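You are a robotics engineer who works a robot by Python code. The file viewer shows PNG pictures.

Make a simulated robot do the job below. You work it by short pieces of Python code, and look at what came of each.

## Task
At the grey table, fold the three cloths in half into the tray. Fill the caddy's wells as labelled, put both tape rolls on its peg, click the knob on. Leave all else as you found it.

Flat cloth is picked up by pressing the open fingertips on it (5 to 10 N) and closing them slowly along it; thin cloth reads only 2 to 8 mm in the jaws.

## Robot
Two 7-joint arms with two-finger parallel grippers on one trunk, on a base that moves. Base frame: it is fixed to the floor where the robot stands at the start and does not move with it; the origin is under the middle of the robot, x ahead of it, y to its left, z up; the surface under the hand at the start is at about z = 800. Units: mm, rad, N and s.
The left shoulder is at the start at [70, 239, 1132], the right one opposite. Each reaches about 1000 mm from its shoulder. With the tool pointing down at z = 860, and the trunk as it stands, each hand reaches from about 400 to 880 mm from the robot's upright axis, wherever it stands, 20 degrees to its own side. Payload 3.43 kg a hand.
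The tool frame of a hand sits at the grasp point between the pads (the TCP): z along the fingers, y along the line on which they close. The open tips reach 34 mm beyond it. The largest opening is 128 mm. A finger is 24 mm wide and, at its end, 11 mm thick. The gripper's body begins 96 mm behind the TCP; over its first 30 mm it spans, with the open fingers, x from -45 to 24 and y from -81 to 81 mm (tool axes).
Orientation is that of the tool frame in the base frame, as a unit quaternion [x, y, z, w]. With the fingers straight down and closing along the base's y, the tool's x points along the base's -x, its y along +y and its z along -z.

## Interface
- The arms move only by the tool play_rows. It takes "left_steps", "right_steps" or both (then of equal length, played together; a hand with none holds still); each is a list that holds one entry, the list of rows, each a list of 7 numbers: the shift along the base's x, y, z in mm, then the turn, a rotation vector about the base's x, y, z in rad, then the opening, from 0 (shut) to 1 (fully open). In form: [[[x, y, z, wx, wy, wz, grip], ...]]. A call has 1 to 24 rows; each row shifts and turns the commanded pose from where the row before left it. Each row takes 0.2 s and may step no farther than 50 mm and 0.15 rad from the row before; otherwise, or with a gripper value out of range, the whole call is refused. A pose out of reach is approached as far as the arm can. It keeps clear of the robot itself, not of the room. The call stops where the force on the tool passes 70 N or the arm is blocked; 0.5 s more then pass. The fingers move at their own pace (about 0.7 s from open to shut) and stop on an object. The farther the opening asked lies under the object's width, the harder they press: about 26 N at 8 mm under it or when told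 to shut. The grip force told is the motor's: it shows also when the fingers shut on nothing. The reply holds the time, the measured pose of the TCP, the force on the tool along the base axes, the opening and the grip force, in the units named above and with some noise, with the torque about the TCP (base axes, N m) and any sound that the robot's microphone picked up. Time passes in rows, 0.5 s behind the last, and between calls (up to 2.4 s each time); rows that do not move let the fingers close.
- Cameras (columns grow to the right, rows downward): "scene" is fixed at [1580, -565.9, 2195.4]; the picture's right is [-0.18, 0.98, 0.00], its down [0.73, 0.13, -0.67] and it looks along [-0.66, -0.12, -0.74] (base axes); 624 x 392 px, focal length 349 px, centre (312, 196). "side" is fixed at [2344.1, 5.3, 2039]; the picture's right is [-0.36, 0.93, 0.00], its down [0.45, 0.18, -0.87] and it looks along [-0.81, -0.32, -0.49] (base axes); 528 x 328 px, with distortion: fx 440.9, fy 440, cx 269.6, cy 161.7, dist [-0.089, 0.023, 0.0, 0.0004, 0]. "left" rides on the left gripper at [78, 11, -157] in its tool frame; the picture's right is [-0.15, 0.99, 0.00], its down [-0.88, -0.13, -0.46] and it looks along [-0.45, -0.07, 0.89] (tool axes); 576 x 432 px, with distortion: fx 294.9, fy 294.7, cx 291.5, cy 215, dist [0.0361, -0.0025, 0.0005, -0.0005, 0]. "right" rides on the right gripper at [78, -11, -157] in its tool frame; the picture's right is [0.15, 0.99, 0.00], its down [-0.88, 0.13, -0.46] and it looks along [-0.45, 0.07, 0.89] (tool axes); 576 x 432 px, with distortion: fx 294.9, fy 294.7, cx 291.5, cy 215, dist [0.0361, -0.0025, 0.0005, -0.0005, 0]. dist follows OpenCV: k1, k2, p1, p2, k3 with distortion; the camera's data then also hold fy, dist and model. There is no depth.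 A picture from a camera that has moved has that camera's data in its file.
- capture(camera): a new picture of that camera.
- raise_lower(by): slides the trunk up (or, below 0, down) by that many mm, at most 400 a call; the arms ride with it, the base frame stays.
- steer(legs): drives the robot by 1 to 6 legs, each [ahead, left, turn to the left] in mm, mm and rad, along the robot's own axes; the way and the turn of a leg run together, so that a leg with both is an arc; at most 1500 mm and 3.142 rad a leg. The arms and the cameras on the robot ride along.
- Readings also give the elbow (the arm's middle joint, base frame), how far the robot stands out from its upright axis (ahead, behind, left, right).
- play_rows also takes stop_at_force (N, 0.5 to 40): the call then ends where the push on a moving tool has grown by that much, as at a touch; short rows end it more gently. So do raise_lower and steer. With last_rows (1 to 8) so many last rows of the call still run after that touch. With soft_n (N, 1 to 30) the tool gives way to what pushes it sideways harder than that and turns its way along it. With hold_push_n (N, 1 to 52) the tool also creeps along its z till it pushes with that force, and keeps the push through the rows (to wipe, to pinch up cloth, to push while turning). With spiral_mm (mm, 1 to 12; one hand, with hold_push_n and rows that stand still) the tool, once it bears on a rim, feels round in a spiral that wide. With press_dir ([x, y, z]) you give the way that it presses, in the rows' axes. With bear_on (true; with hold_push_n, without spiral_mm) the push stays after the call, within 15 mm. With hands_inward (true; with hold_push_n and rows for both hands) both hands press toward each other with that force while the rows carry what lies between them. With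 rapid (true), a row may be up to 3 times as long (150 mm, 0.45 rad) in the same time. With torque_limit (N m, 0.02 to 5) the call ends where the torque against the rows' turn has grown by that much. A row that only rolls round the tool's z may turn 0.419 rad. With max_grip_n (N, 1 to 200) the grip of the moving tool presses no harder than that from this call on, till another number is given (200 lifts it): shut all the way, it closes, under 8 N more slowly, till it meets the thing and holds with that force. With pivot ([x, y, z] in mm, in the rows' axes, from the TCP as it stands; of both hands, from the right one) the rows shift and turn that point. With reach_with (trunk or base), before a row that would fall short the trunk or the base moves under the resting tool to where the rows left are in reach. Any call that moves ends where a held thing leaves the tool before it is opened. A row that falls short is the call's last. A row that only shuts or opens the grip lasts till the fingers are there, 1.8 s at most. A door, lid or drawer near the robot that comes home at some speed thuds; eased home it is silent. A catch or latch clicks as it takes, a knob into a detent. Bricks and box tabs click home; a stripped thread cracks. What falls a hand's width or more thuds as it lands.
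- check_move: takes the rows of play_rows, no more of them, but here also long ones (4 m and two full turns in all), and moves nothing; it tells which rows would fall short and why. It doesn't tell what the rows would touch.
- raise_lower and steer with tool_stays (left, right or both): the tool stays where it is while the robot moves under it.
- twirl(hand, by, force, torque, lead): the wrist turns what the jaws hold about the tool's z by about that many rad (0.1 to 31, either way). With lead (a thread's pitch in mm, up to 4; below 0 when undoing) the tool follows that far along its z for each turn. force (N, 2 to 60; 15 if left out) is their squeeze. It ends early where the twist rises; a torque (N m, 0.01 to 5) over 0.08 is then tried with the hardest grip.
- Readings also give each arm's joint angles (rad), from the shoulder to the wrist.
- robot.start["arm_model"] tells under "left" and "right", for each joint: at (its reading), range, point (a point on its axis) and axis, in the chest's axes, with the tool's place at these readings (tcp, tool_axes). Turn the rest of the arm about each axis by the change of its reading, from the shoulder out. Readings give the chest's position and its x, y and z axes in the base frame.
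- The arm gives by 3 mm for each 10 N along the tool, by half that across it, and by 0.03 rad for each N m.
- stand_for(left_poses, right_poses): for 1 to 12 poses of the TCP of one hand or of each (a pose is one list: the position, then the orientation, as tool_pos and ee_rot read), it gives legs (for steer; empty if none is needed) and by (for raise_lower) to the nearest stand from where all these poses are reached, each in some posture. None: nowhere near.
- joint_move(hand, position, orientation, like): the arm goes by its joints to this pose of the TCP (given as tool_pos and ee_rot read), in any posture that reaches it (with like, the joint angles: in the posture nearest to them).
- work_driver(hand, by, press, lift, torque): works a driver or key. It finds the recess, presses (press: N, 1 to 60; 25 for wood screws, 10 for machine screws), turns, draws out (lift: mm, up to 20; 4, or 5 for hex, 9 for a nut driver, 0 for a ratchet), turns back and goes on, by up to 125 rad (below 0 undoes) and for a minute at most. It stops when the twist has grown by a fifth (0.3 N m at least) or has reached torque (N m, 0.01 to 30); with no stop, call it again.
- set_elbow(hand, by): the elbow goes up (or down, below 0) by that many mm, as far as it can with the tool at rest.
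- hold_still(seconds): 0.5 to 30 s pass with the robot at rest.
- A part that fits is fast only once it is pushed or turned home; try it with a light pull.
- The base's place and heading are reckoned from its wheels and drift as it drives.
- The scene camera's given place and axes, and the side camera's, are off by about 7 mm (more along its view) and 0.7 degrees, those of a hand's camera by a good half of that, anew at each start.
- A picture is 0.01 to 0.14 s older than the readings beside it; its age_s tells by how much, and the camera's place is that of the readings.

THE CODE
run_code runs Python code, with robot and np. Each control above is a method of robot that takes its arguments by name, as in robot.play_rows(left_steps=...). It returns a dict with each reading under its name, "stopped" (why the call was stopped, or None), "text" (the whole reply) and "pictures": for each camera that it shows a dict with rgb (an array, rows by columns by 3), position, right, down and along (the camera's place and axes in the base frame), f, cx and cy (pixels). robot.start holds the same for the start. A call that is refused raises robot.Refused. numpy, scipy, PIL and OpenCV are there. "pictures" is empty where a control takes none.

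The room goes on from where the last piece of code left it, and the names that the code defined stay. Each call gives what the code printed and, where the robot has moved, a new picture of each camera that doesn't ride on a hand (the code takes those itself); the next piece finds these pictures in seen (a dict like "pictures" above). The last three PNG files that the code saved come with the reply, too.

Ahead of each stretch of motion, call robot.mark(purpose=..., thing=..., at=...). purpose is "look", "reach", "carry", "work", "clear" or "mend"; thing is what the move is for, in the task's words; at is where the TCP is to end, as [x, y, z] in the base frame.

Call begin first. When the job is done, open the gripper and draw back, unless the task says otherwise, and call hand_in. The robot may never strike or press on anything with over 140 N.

Request:
begin()

```text
The code runs in /workdir/runs/start0.
time: 0.0
left_tool_pos: [560.3, 75.2, 1001.0]
left_ee_rot: [0.0, 1.0, 0.0, -0.001]
left_ft_force: [0.0, 0.0, 0.0]
left_wrist_torque: [0.0, 0.0, 0.0]
left_finger_gap: 127.9
left_grip_force: 0.1
left_joint angles: [1.721, 0.456, -1.48, 1.827, -1.401, 1.686, -1.752]
left_elbow: [463.9, 399.0, 1195.0]
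right_tool_pos: [470.7, -376.2, 1042.8]
right_ee_rot: [-0.001, 1.0, 0.001, -0.001]
right_ft_force: [0.0, 0.0, 0.0]
right_wrist_torque: [0.0, 0.0, 0.0]
right_finger_gap: 127.9
right_grip_force: 0.0
right_joint angles: [-0.38, 2.262, 0.403, 2.1, 2.108, -1.211, 0.702]
right_elbow: [203.0, -561.0, 1384.0]
trunk travel left (down, up): [-612.0, 328.0]
robot x, y, heading: [2.7, 3.0, 0.001]
stands out: [610.0, 300.0, 460.0, 650.0]
chest position: [4.2, -1.2, 1131.6]
chest axes: [[1.0, 0.0, -0.0037], [0.0, 1.0, 0.001], [0.0037, -0.001, 1.0]]
at 0 s; pictures: scene, side
```

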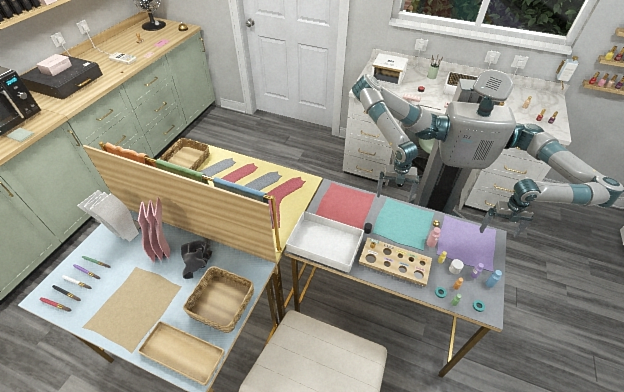

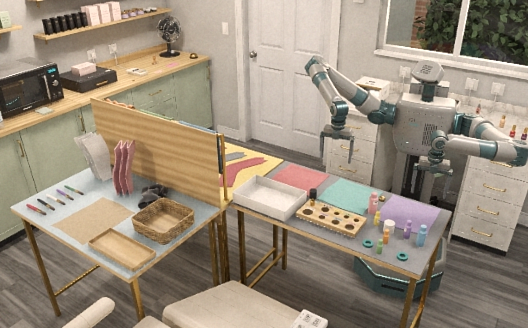

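```python
from PIL import Image
import cv2, json
print(robot.start.keys())
P={}
for c in ['scene','side','left','right']:
    r=robot.capture(camera=c)
    p=r['pictures'][c]; P[c]=p
    print(c,{k:v for k,v in p.items() if k!='rgb'})
def save(a,name,box=None,s=1):
    im=Image.fromarray(a)
    if box: im=im.crop(box)
    im=im.resize((int(im.width*s),int(im.height*s)),Image.LANCZOS); im.save(name)
save(P['scene']['rgb'],'a.png',(270,165,530,345),5)
save(P['left']['rgb'],'b.png',None,2)
save(P['right']['rgb'],'c.png',None,2)
print(robot.start['arm_model'])
```

```text
dict_keys(['stopped', 'text', 'time', 'left_tool_pos', 'left_ee_rot', 'left_ft_force', 'left_wrist_torque', 'left_finger_gap', 'left_grip_force', 'left_joint angles', 'left_elbow', 'right_tool_pos', 'right_ee_rot', 'right_ft_force', 'right_wrist_torque', 'right_finger_gap', 'right_grip_force', 'right_joint angles', 'right_elbow', 'trunk travel left (down, up)', 'robot x, y, heading', 'stands out', 'chest position', 'chest axes', 'pictures', 'arm_model'])
scene {'position': array([1580. , -565.9, 2195.4]), 'right': array([-0.1779,  0.984 ,  0.    ]), 'down': array([ 0.7262,  0.1313, -0.6748]), 'along': array([-0.664, -0.12 , -0.738]), 'f': 349.4, 'cx': 312.0, 'cy': 196.0, 'age_s': 0.064}
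side {'position': array([2344.1,    5.3, 2039. ]), 'right': array([-0.3642,  0.9313,  0.    ]), 'down': array([ 0.4518,  0.1767, -0.8745]), 'along': array([-0.8144, -0.3185, -0.4851]), 'f': 440.9, 'cx': 269.6, 'cy': 161.7, 'fy': 440.0, 'dist': array([-0.089 ,  0.023 ,  0.    ,  0.0004,  0.    ]), 'model': 'radial', 'age_s': 0.108}
left {'position': array([ 482.1,   85.6, 1157.7]), 'right': array([1.465e-01, 9.892e-01, 8.000e-04]), 'down': array([ 0.8809, -0.1308,  0.4549]), 'along': array([ 0.4501, -0.066 , -0.8906]), 'f': 294.9, 'cx': 291.5, 'cy': 215.0, 'fy': 294.7, 'dist': array([ 0.0361, -0.0025,  0.0005, -0.0005,  0.    ]), 'model': 'radial', 'age_s': 0.048}
right {'position': array([ 392.5, -388.7, 1199. ]), 'right': array([-0.1475,  0.9891,  0.0011]), 'down': array([0.8807, 0.1309, 0.4551]), 'along': array([ 0.45  ,  0.0682, -0.8904]), 'f': 294.9, 'cx': 291.5, 'cy': 215.0, 'fy': 294.7, 'dist': array([ 0.0361, -0.0025,  0.0005, -0.0005,  0.    ]), 'model': 'radial', 'age_s': 0.029}
{'left': {'at': [1.72107, 0.45536, -1.47969, 1.82806, -1.40115, 1.68669, -1.75283], 'range': [[-1.15192, 2.96706], [-0.40143, 2.56563], [-2.56563, 2.56563], [0.03491, 2.51327], [-2.86234, 2.86234], [-2.00713, 2.00713], [-3.00197, 3.00197]], 'point': [[65.8, 164.4, 0.4], [65.8, 240.6, 0.4], [179.9, 297.1, 18.0], [459.7, 399.8, 64.3], [510.5, 301.1, 82.7], [551.5, 77.5, 109.7], [551.8, 77.5, 54.7]], 'axis': [[0.0, -1.0, 0.001], [-0.1534, 0.001, 0.9882], [-0.8875, -0.4399, -0.1373], [0.1923, -0.0828, -0.9778], [-0.1792, 0.9767, -0.1179], [0.9834, 0.1811, 0.0055], [-0.0058, 0.0013, 1.0]], 'slides': [False, False, False, False, False, False, False], 'tcp': [552.9, 77.2, -126.3], 'tool_axes': [[-1.0, -0.0001, -0.0058], [0.0, 1.0, -0.0013], [0.0058, -0.0013, -1.0]]}, 'right': {'at': [-0.38083,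 2.26264, 0.40387, 2.09911, 2.10871, -1.21056, 0.70145], 'range': [[-1.15192, 2.96706], [-0.40143, 2.56563], [-2.56563, 2.56563], [0.03491, 2.51327], [-2.86234, 2.86234], [-2.00713, 2.00713], [-3.00197, 3.00197]], 'point': [[65.8, -162.1, 0.8], [65.8, -238.3, 0.8], [96.0, -337.2, 77.2], [198.0, -559.7, 253.4], [297.6, -512.2, 231.6], [461.6, -373.9, 151.8], [461.9, -373.9, 96.8]], 'axis': [[0.0, -1.0, 0.001], [-0.9298, 0.0004, 0.3682], [0.2349, -0.7694, 0.594], [-0.1047, 0.5875, 0.8024], [0.7162, 0.6044, -0.349], [0.6462, -0.7631, 0.0046], [0.0058, -0.0011, -1.0]], 'slides': [False, False, False, False, False, False, False], 'tcp': [462.9, -374.1, -84.2], 'tool_axes': [[-1.0, -0.0011, -0.0058], [-0.0011, 1.0, -0.0011], [0.0058, -0.0011, -1.0]]}}
at 0 s; pictures: a.png, b.png, c.png
```

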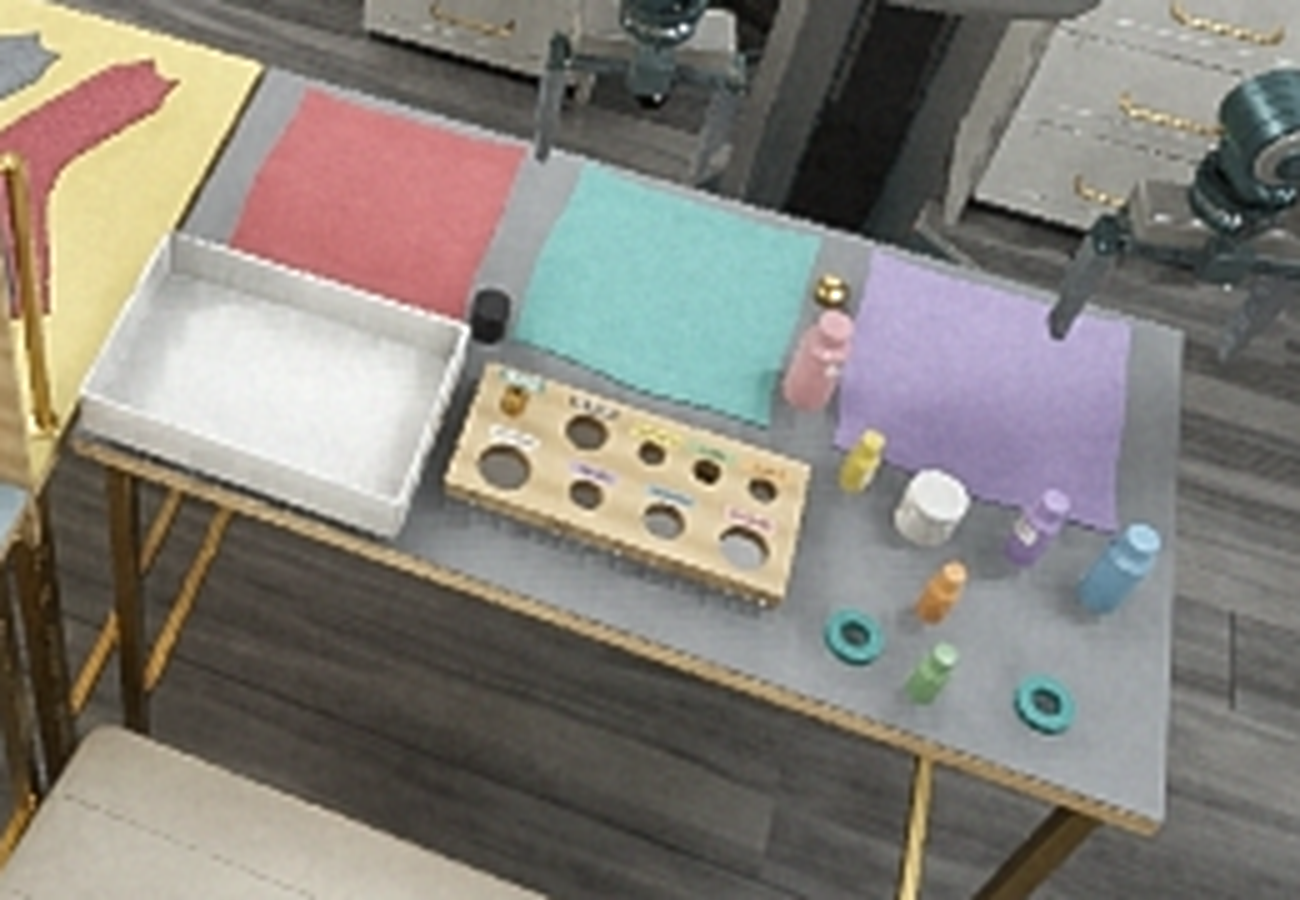

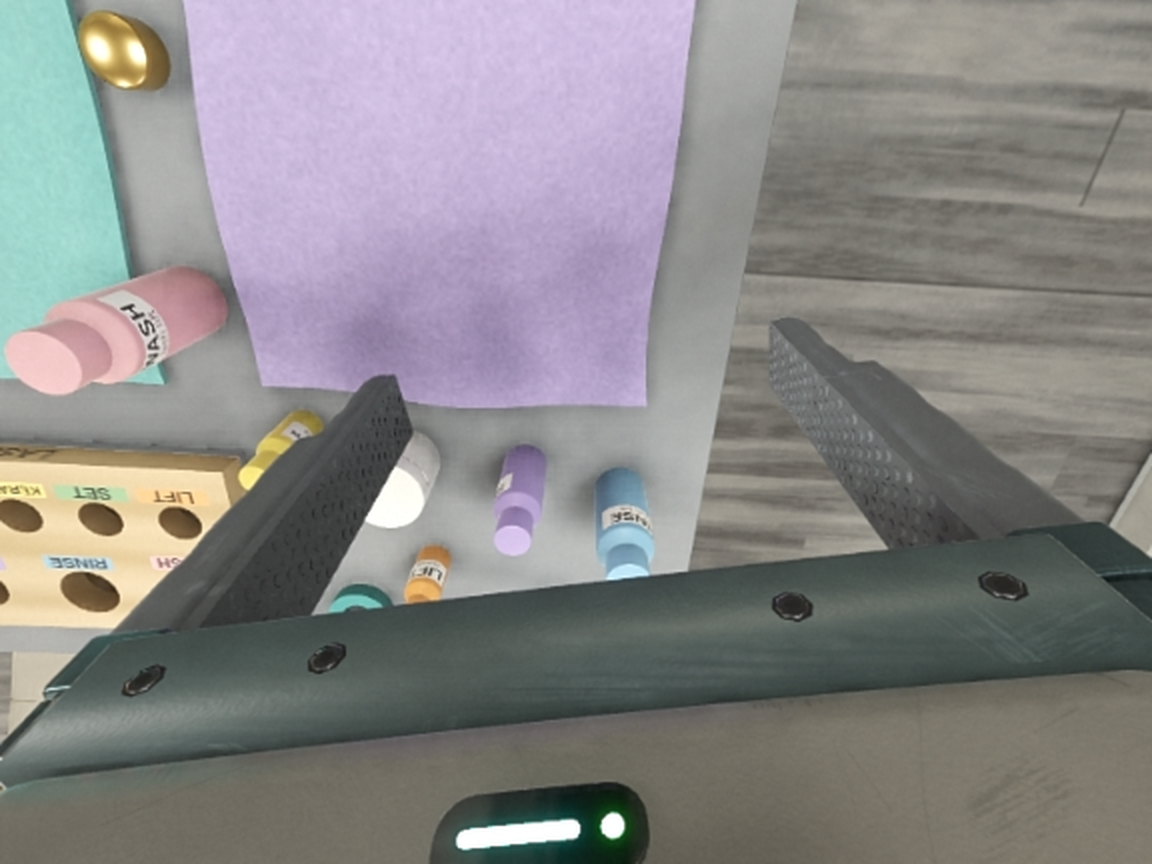

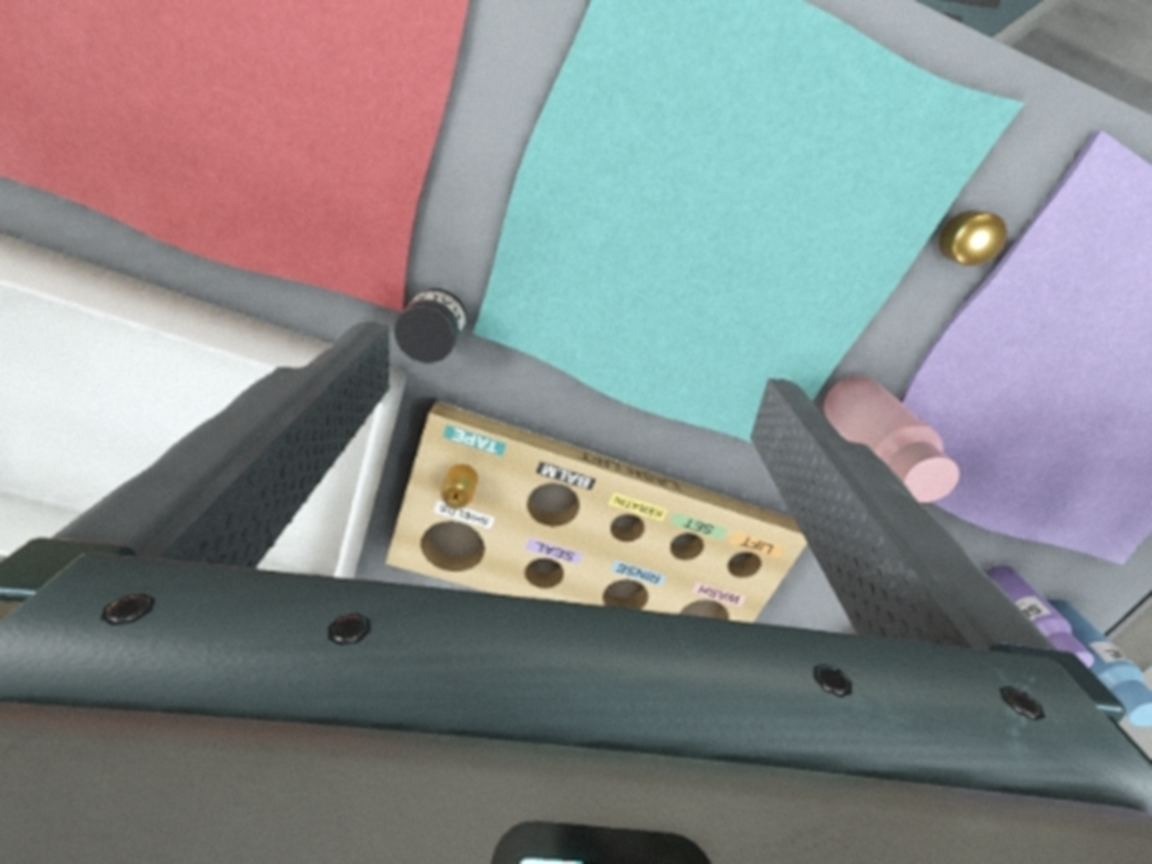

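```python
from scipy.spatial.transform import Rotation as Rot
from scipy.optimize import least_squares
def Kd(p):
    K=np.array([[p['f'],0,p['cx']],[0,p.get('fy',p['f']),p['cy']],[0,0,1.]])
    d=np.array(p.get('dist',np.zeros(5)),float)
    return K,d
def Rm(p):
    R=np.array([p['right'],p['down'],p['along']],float)
    U,S,V=np.linalg.svd(R); return U@V
def proj(p,X):
    X=np.atleast_2d(np.array(X,float)); K,d=Kd(p)
    c=(X-p['position'])@Rm(p).T
    x=c[:,0]/c[:,2]; y=c[:,1]/c[:,2]; r2=x*x+y*y
    k=1+d[0]*r2+d[1]*r2*r2+d[4]*r2**3
    xd=x*k+2*d[2]*x*y+d[3]*(r2+2*x*x); yd=y*k+d[2]*(r2+2*y*y)+2*d[3]*x*y
    uv=np.stack([K[0,0]*xd+K[0,2],K[1,1]*yd+K[1,2]],1)
    uv[c[:,2]<=0]=-1e4
    return uv
def ray(p,uv):
    K,d=Kd(p); uv=np.atleast_2d(np.array(uv,float))
    n=cv2.undistortPoints(uv.reshape(-1,1,2),K,d).reshape(-1,2)
    v=np.c_[n,np.ones(len(n))]@Rm(p)
    return v/np.linalg.norm(v,axis=1,keepdims=True)
def back(p,uv,z):
    v=ray(p,uv); t=(z-p['position'][2])/v[:,2]
    return p['position']+v*t[:,None]
def tri(obs):
    A=np.zeros((3,3));b=np.zeros(3)
    for p,uv in obs:
        v=ray(p,uv)[0]; M=np.eye(3)-np.outer(v,v); A+=M; b+=M@p['position']
    X=np.linalg.solve(A,b)
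    return X,[np.round(proj(p,X)[0]-uv,1) for p,uv in obs]
def ortho(p,z,x0,x1,y0,y1,s=2,name=None,grid=50):
    # picture: up = +x, left = +y
    xs=x1-(np.arange(int((x1-x0)*s))+.5)/s; ys=y1-(np.arange(int((y1-y0)*s))+.5)/s
    XX,YY=np.meshgrid(xs,ys,indexing='ij')
    uv=proj(p,np.stack([XX.ravel(),YY.ravel(),np.full(XX.size,z)],1)).astype(np.float32)
    im=cv2.remap(p['rgb'],uv[:,0].reshape(XX.shape),uv[:,1].reshape(XX.shape),cv2.INTER_CUBIC)
    if grid:
        ov=im.copy()
        for x in np.arange(np.ceil(x0/grid)*grid,x1,grid):
            r=int((x1-x)*s); cv2.line(ov,(0,r),(im.shape[1],r),(0,0,0),1)
        for y in np.arange(np.ceil(y0/grid)*grid,y1,grid):
            c=int((y1-y)*s); cv2.line(ov,(c,0),(c,im.shape[0]),(0,0,0),1)
        im=cv2.addWeighted(ov,.3,im,.7,0)
        for x in np.arange(np.ceil(x0/grid)*grid,x1,grid):
            r=int((x1-x)*s); cv2.putText(im,str(int(x)),(2,r-2),0,.45,(255,255,0),1,cv2.LINE_AA)
        for y in np.arange(np.ceil(y0/grid)*grid,y1,grid):
            c=int((y1-y)*s); cv2.putText(im,str(int(y)),(c+2,12),0,.45,(255,255,0),1,cv2.LINE_AA)
    if name: Image.fromarray(im).save(name)
    return im
P0=dict(P)
ortho(P['scene'],800,300,950,-850,300,1.3,'a.png')
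ortho(P['left'],800,300,950,-850,300,1.3,'b.png')
ortho(P['right'],800,300,950,-850,300,1.3,'c.png')
```

```text
at 0 s; pictures: a.png, b.png, c.png
```

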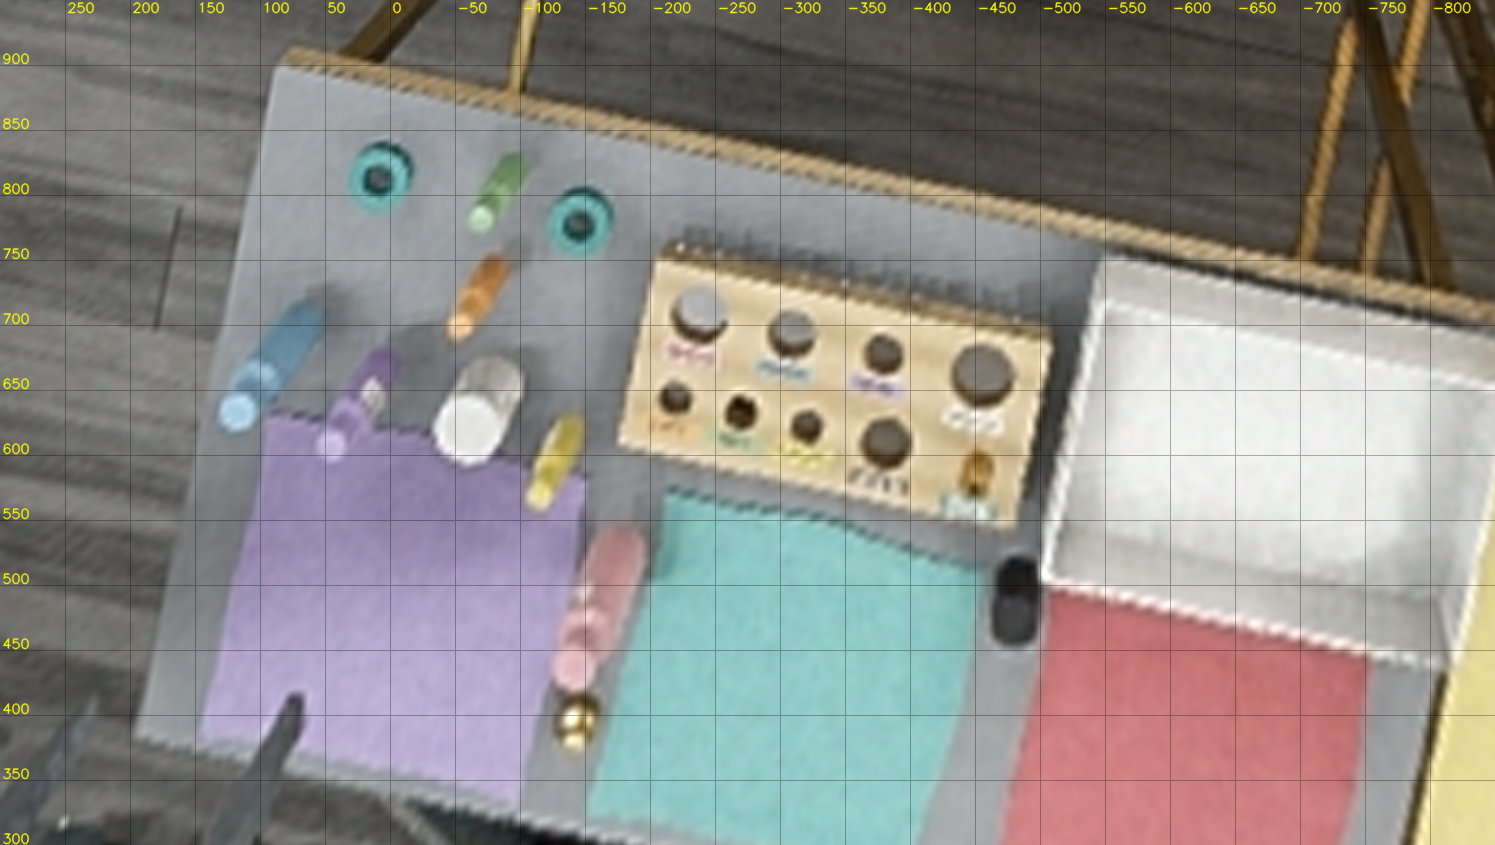

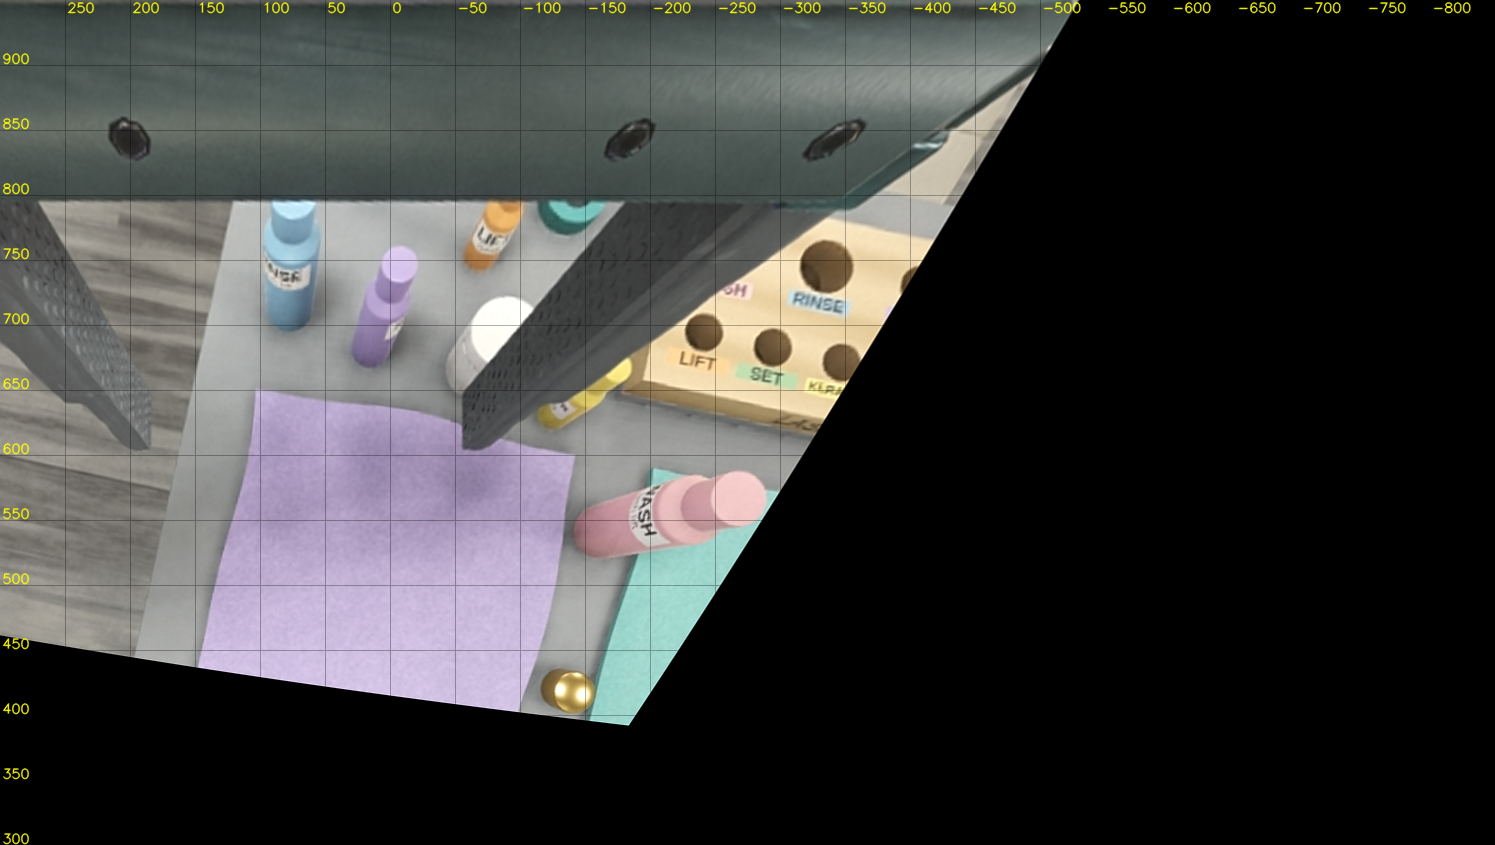

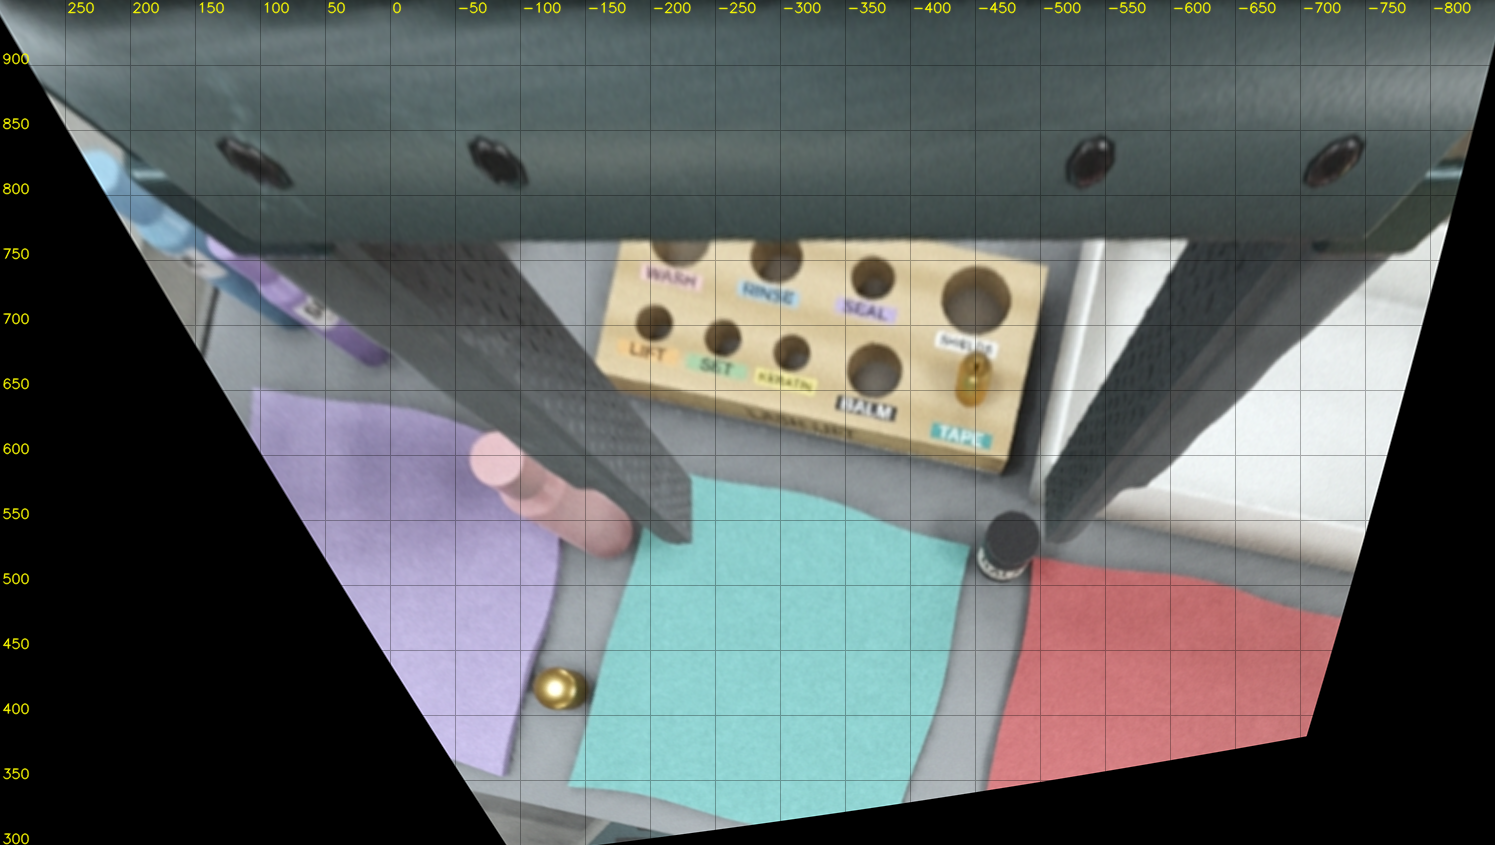

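```python
def cap(c,n=1):
    ps=[]
    for i in range(n):
        r=robot.capture(camera=c); ps.append(r['pictures'][c])
    p=dict(ps[-1]); p['rgb']=np.mean([q['rgb'].astype(float) for q in ps],0).round().astype(np.uint8)
    for k in ['position','right','down','along']: p[k]=np.mean([q[k] for q in ps],0)
    p['cam']=c
    if c in('left','right'):
        p['tool_pos']=np.array(r.get(c+'_tool_pos',[np.nan]*3)); p['tool_rot']=np.array(r.get(c+'_ee_rot',[np.nan]*4))
    global lastr; lastr=r
    return p
for c in ['scene','side','left','right']:
    P0[c]=cap(c,6)
print(lastr['text'])
save(P0['scene']['rgb'],'a.png',(240,30,624,392),3.5)
save(P0['side']['rgb'],'b.png',(200,40,528,328),4)
save(P0['right']['rgb'],'c.png',(180,130,420,320),6)
```

```text
taken
at 0 s; pictures: a.png, b.png, c.png
```

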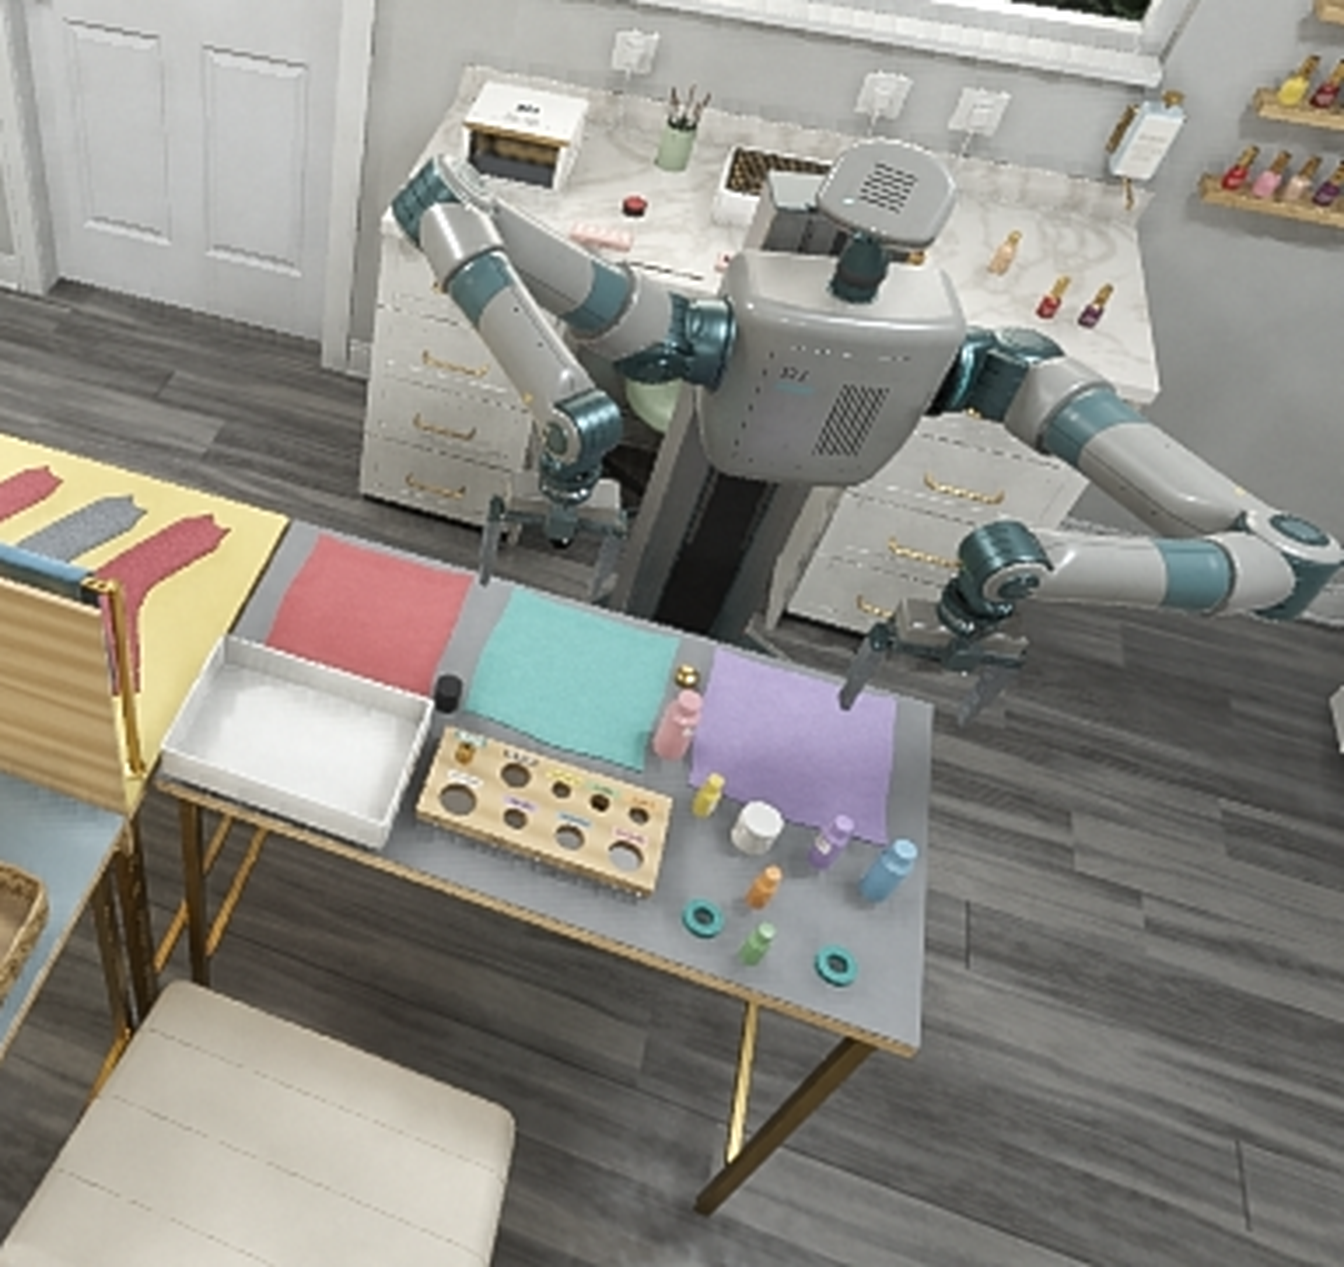

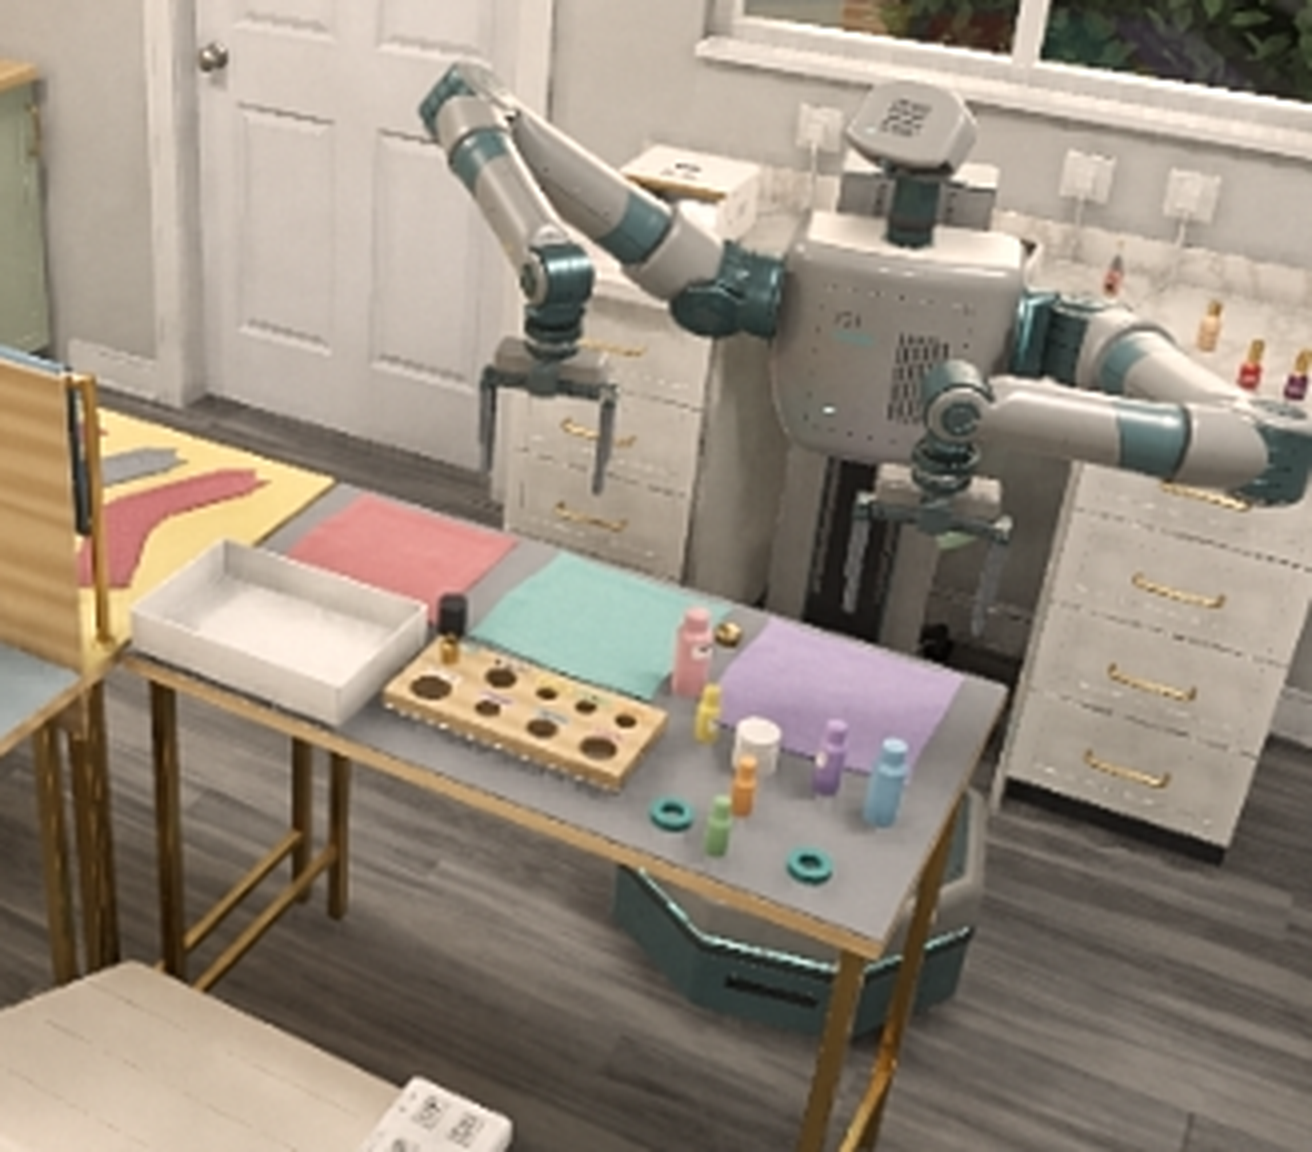

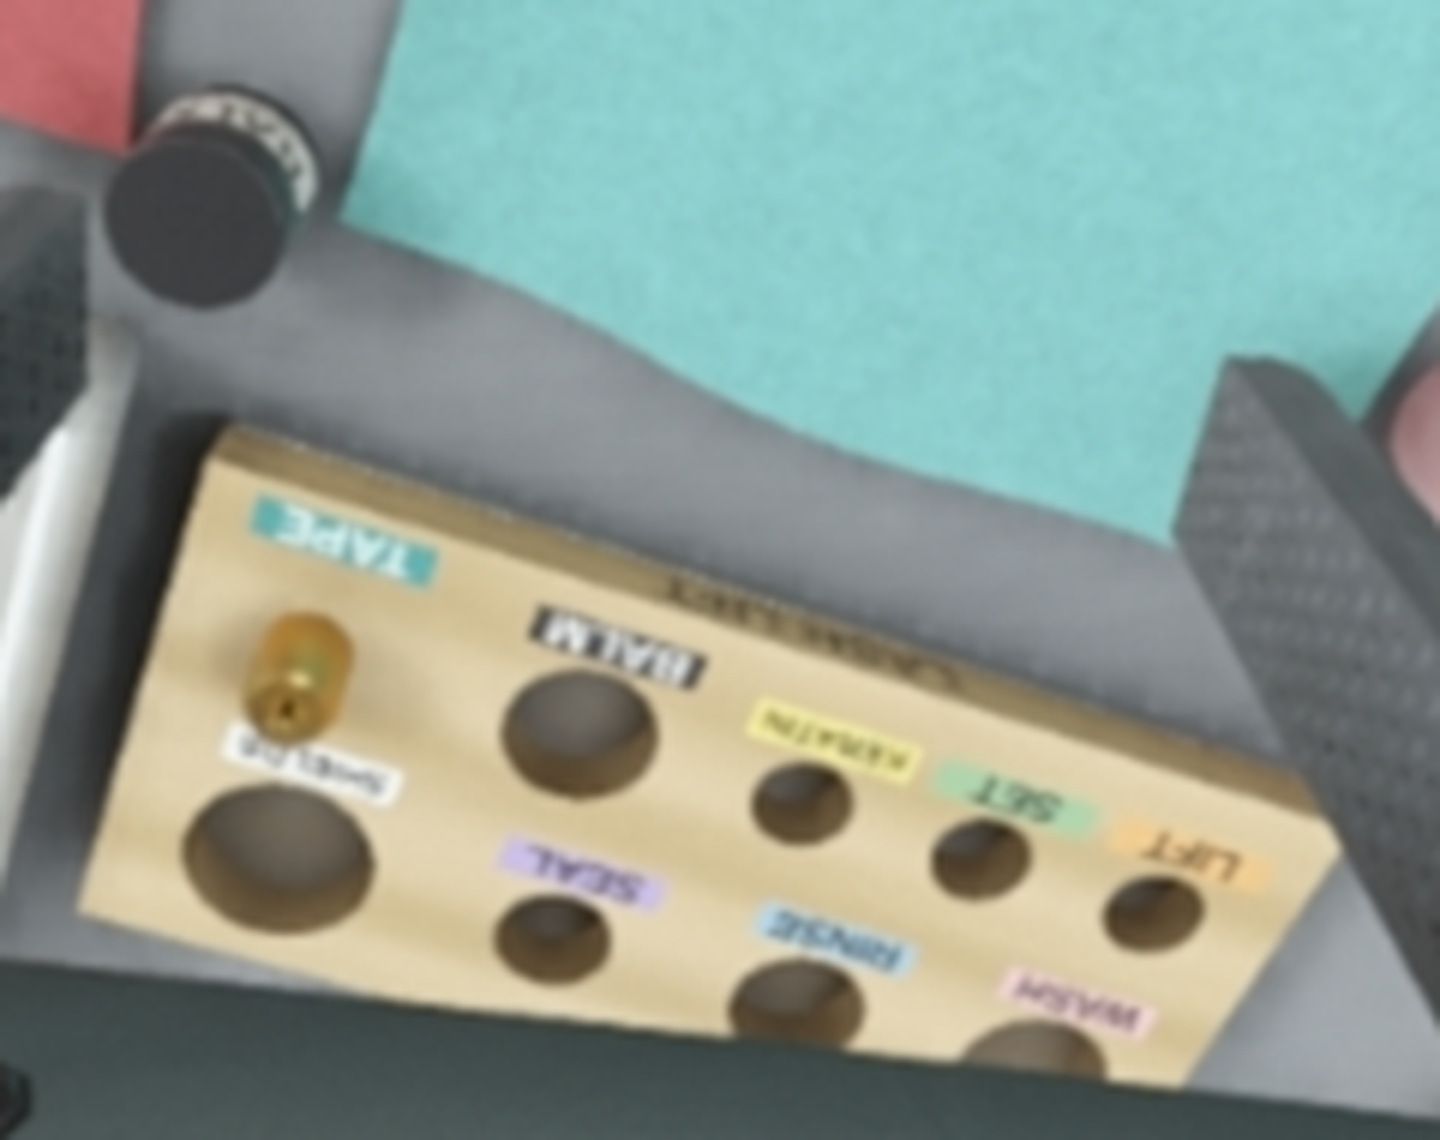

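```python
print(lastr.keys())
L,R_,S,D=P0['left'],P0['right'],P0['scene'],P0['side']
def t(name,obs):
    X,e=tri(obs); print(name,X.round(1),e); return X
t('pink top',[(L,(44/2,358/2)),(R_,(931/2,478/2))])
t('purple corner far-left',[(L,(645/2,405/2)),(R_,(1124/2,562/2))])
t('knob',[(L,(116/2,48/2)),(R_,(975/2,238/2))])
t('LIFT well',[(L,(180/2,522/2)),(R_,(744/2,564/2))])
t('SET well',[(L,(101/2,519/2)),(R_,(687/2,546/2))])
t('KER well',[(L,(21/2,516/2)),(R_,(627/2,527/2))])
t('RINSE well',[(L,(90/2,592/2)),(R_,(625/2,596/2))])
ortho(S,0,-700,900,-1300,700,0.7,'a.png',100)
ortho(D,0,-700,900,-1300,700,0.7,'b.png',100)
save(P0['left']['rgb'],'c.png',(0,110,350,320),4)
```

```text
dict_keys(['stopped', 'text', 'taken', 'pictures'])
pink top [ 540.8 -163.1  905.3] [array([0.1, 1.4]), array([ 0.4, -1. ])]
purple corner far-left [648.7 102.6 802.6] [array([ 0. , -0.4]), array([-0.1,  0.3])]
knob [ 418.8 -134.7  808.2] [array([0.2, 0.8]), array([ 0.3, -0.5])]
LIFT well [ 678.5 -216.1  828. ] [array([-0.1,  0.7]), array([ 0.1, -0.6])]
SET well [ 668.  -264.7  828.1] [array([-0.1,  0.6]), array([ 0.1, -0.5])]
KER well [ 658.2 -314.2  826.9] [array([-0. ,  0.4]), array([ 0.1, -0.3])]
RINSE well [ 725.8 -303.5  827.9] [array([-0.1,  0.5]), array([ 0.1, -0.4])]
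at 0 s; pictures: a.png, b.png, c.png
```

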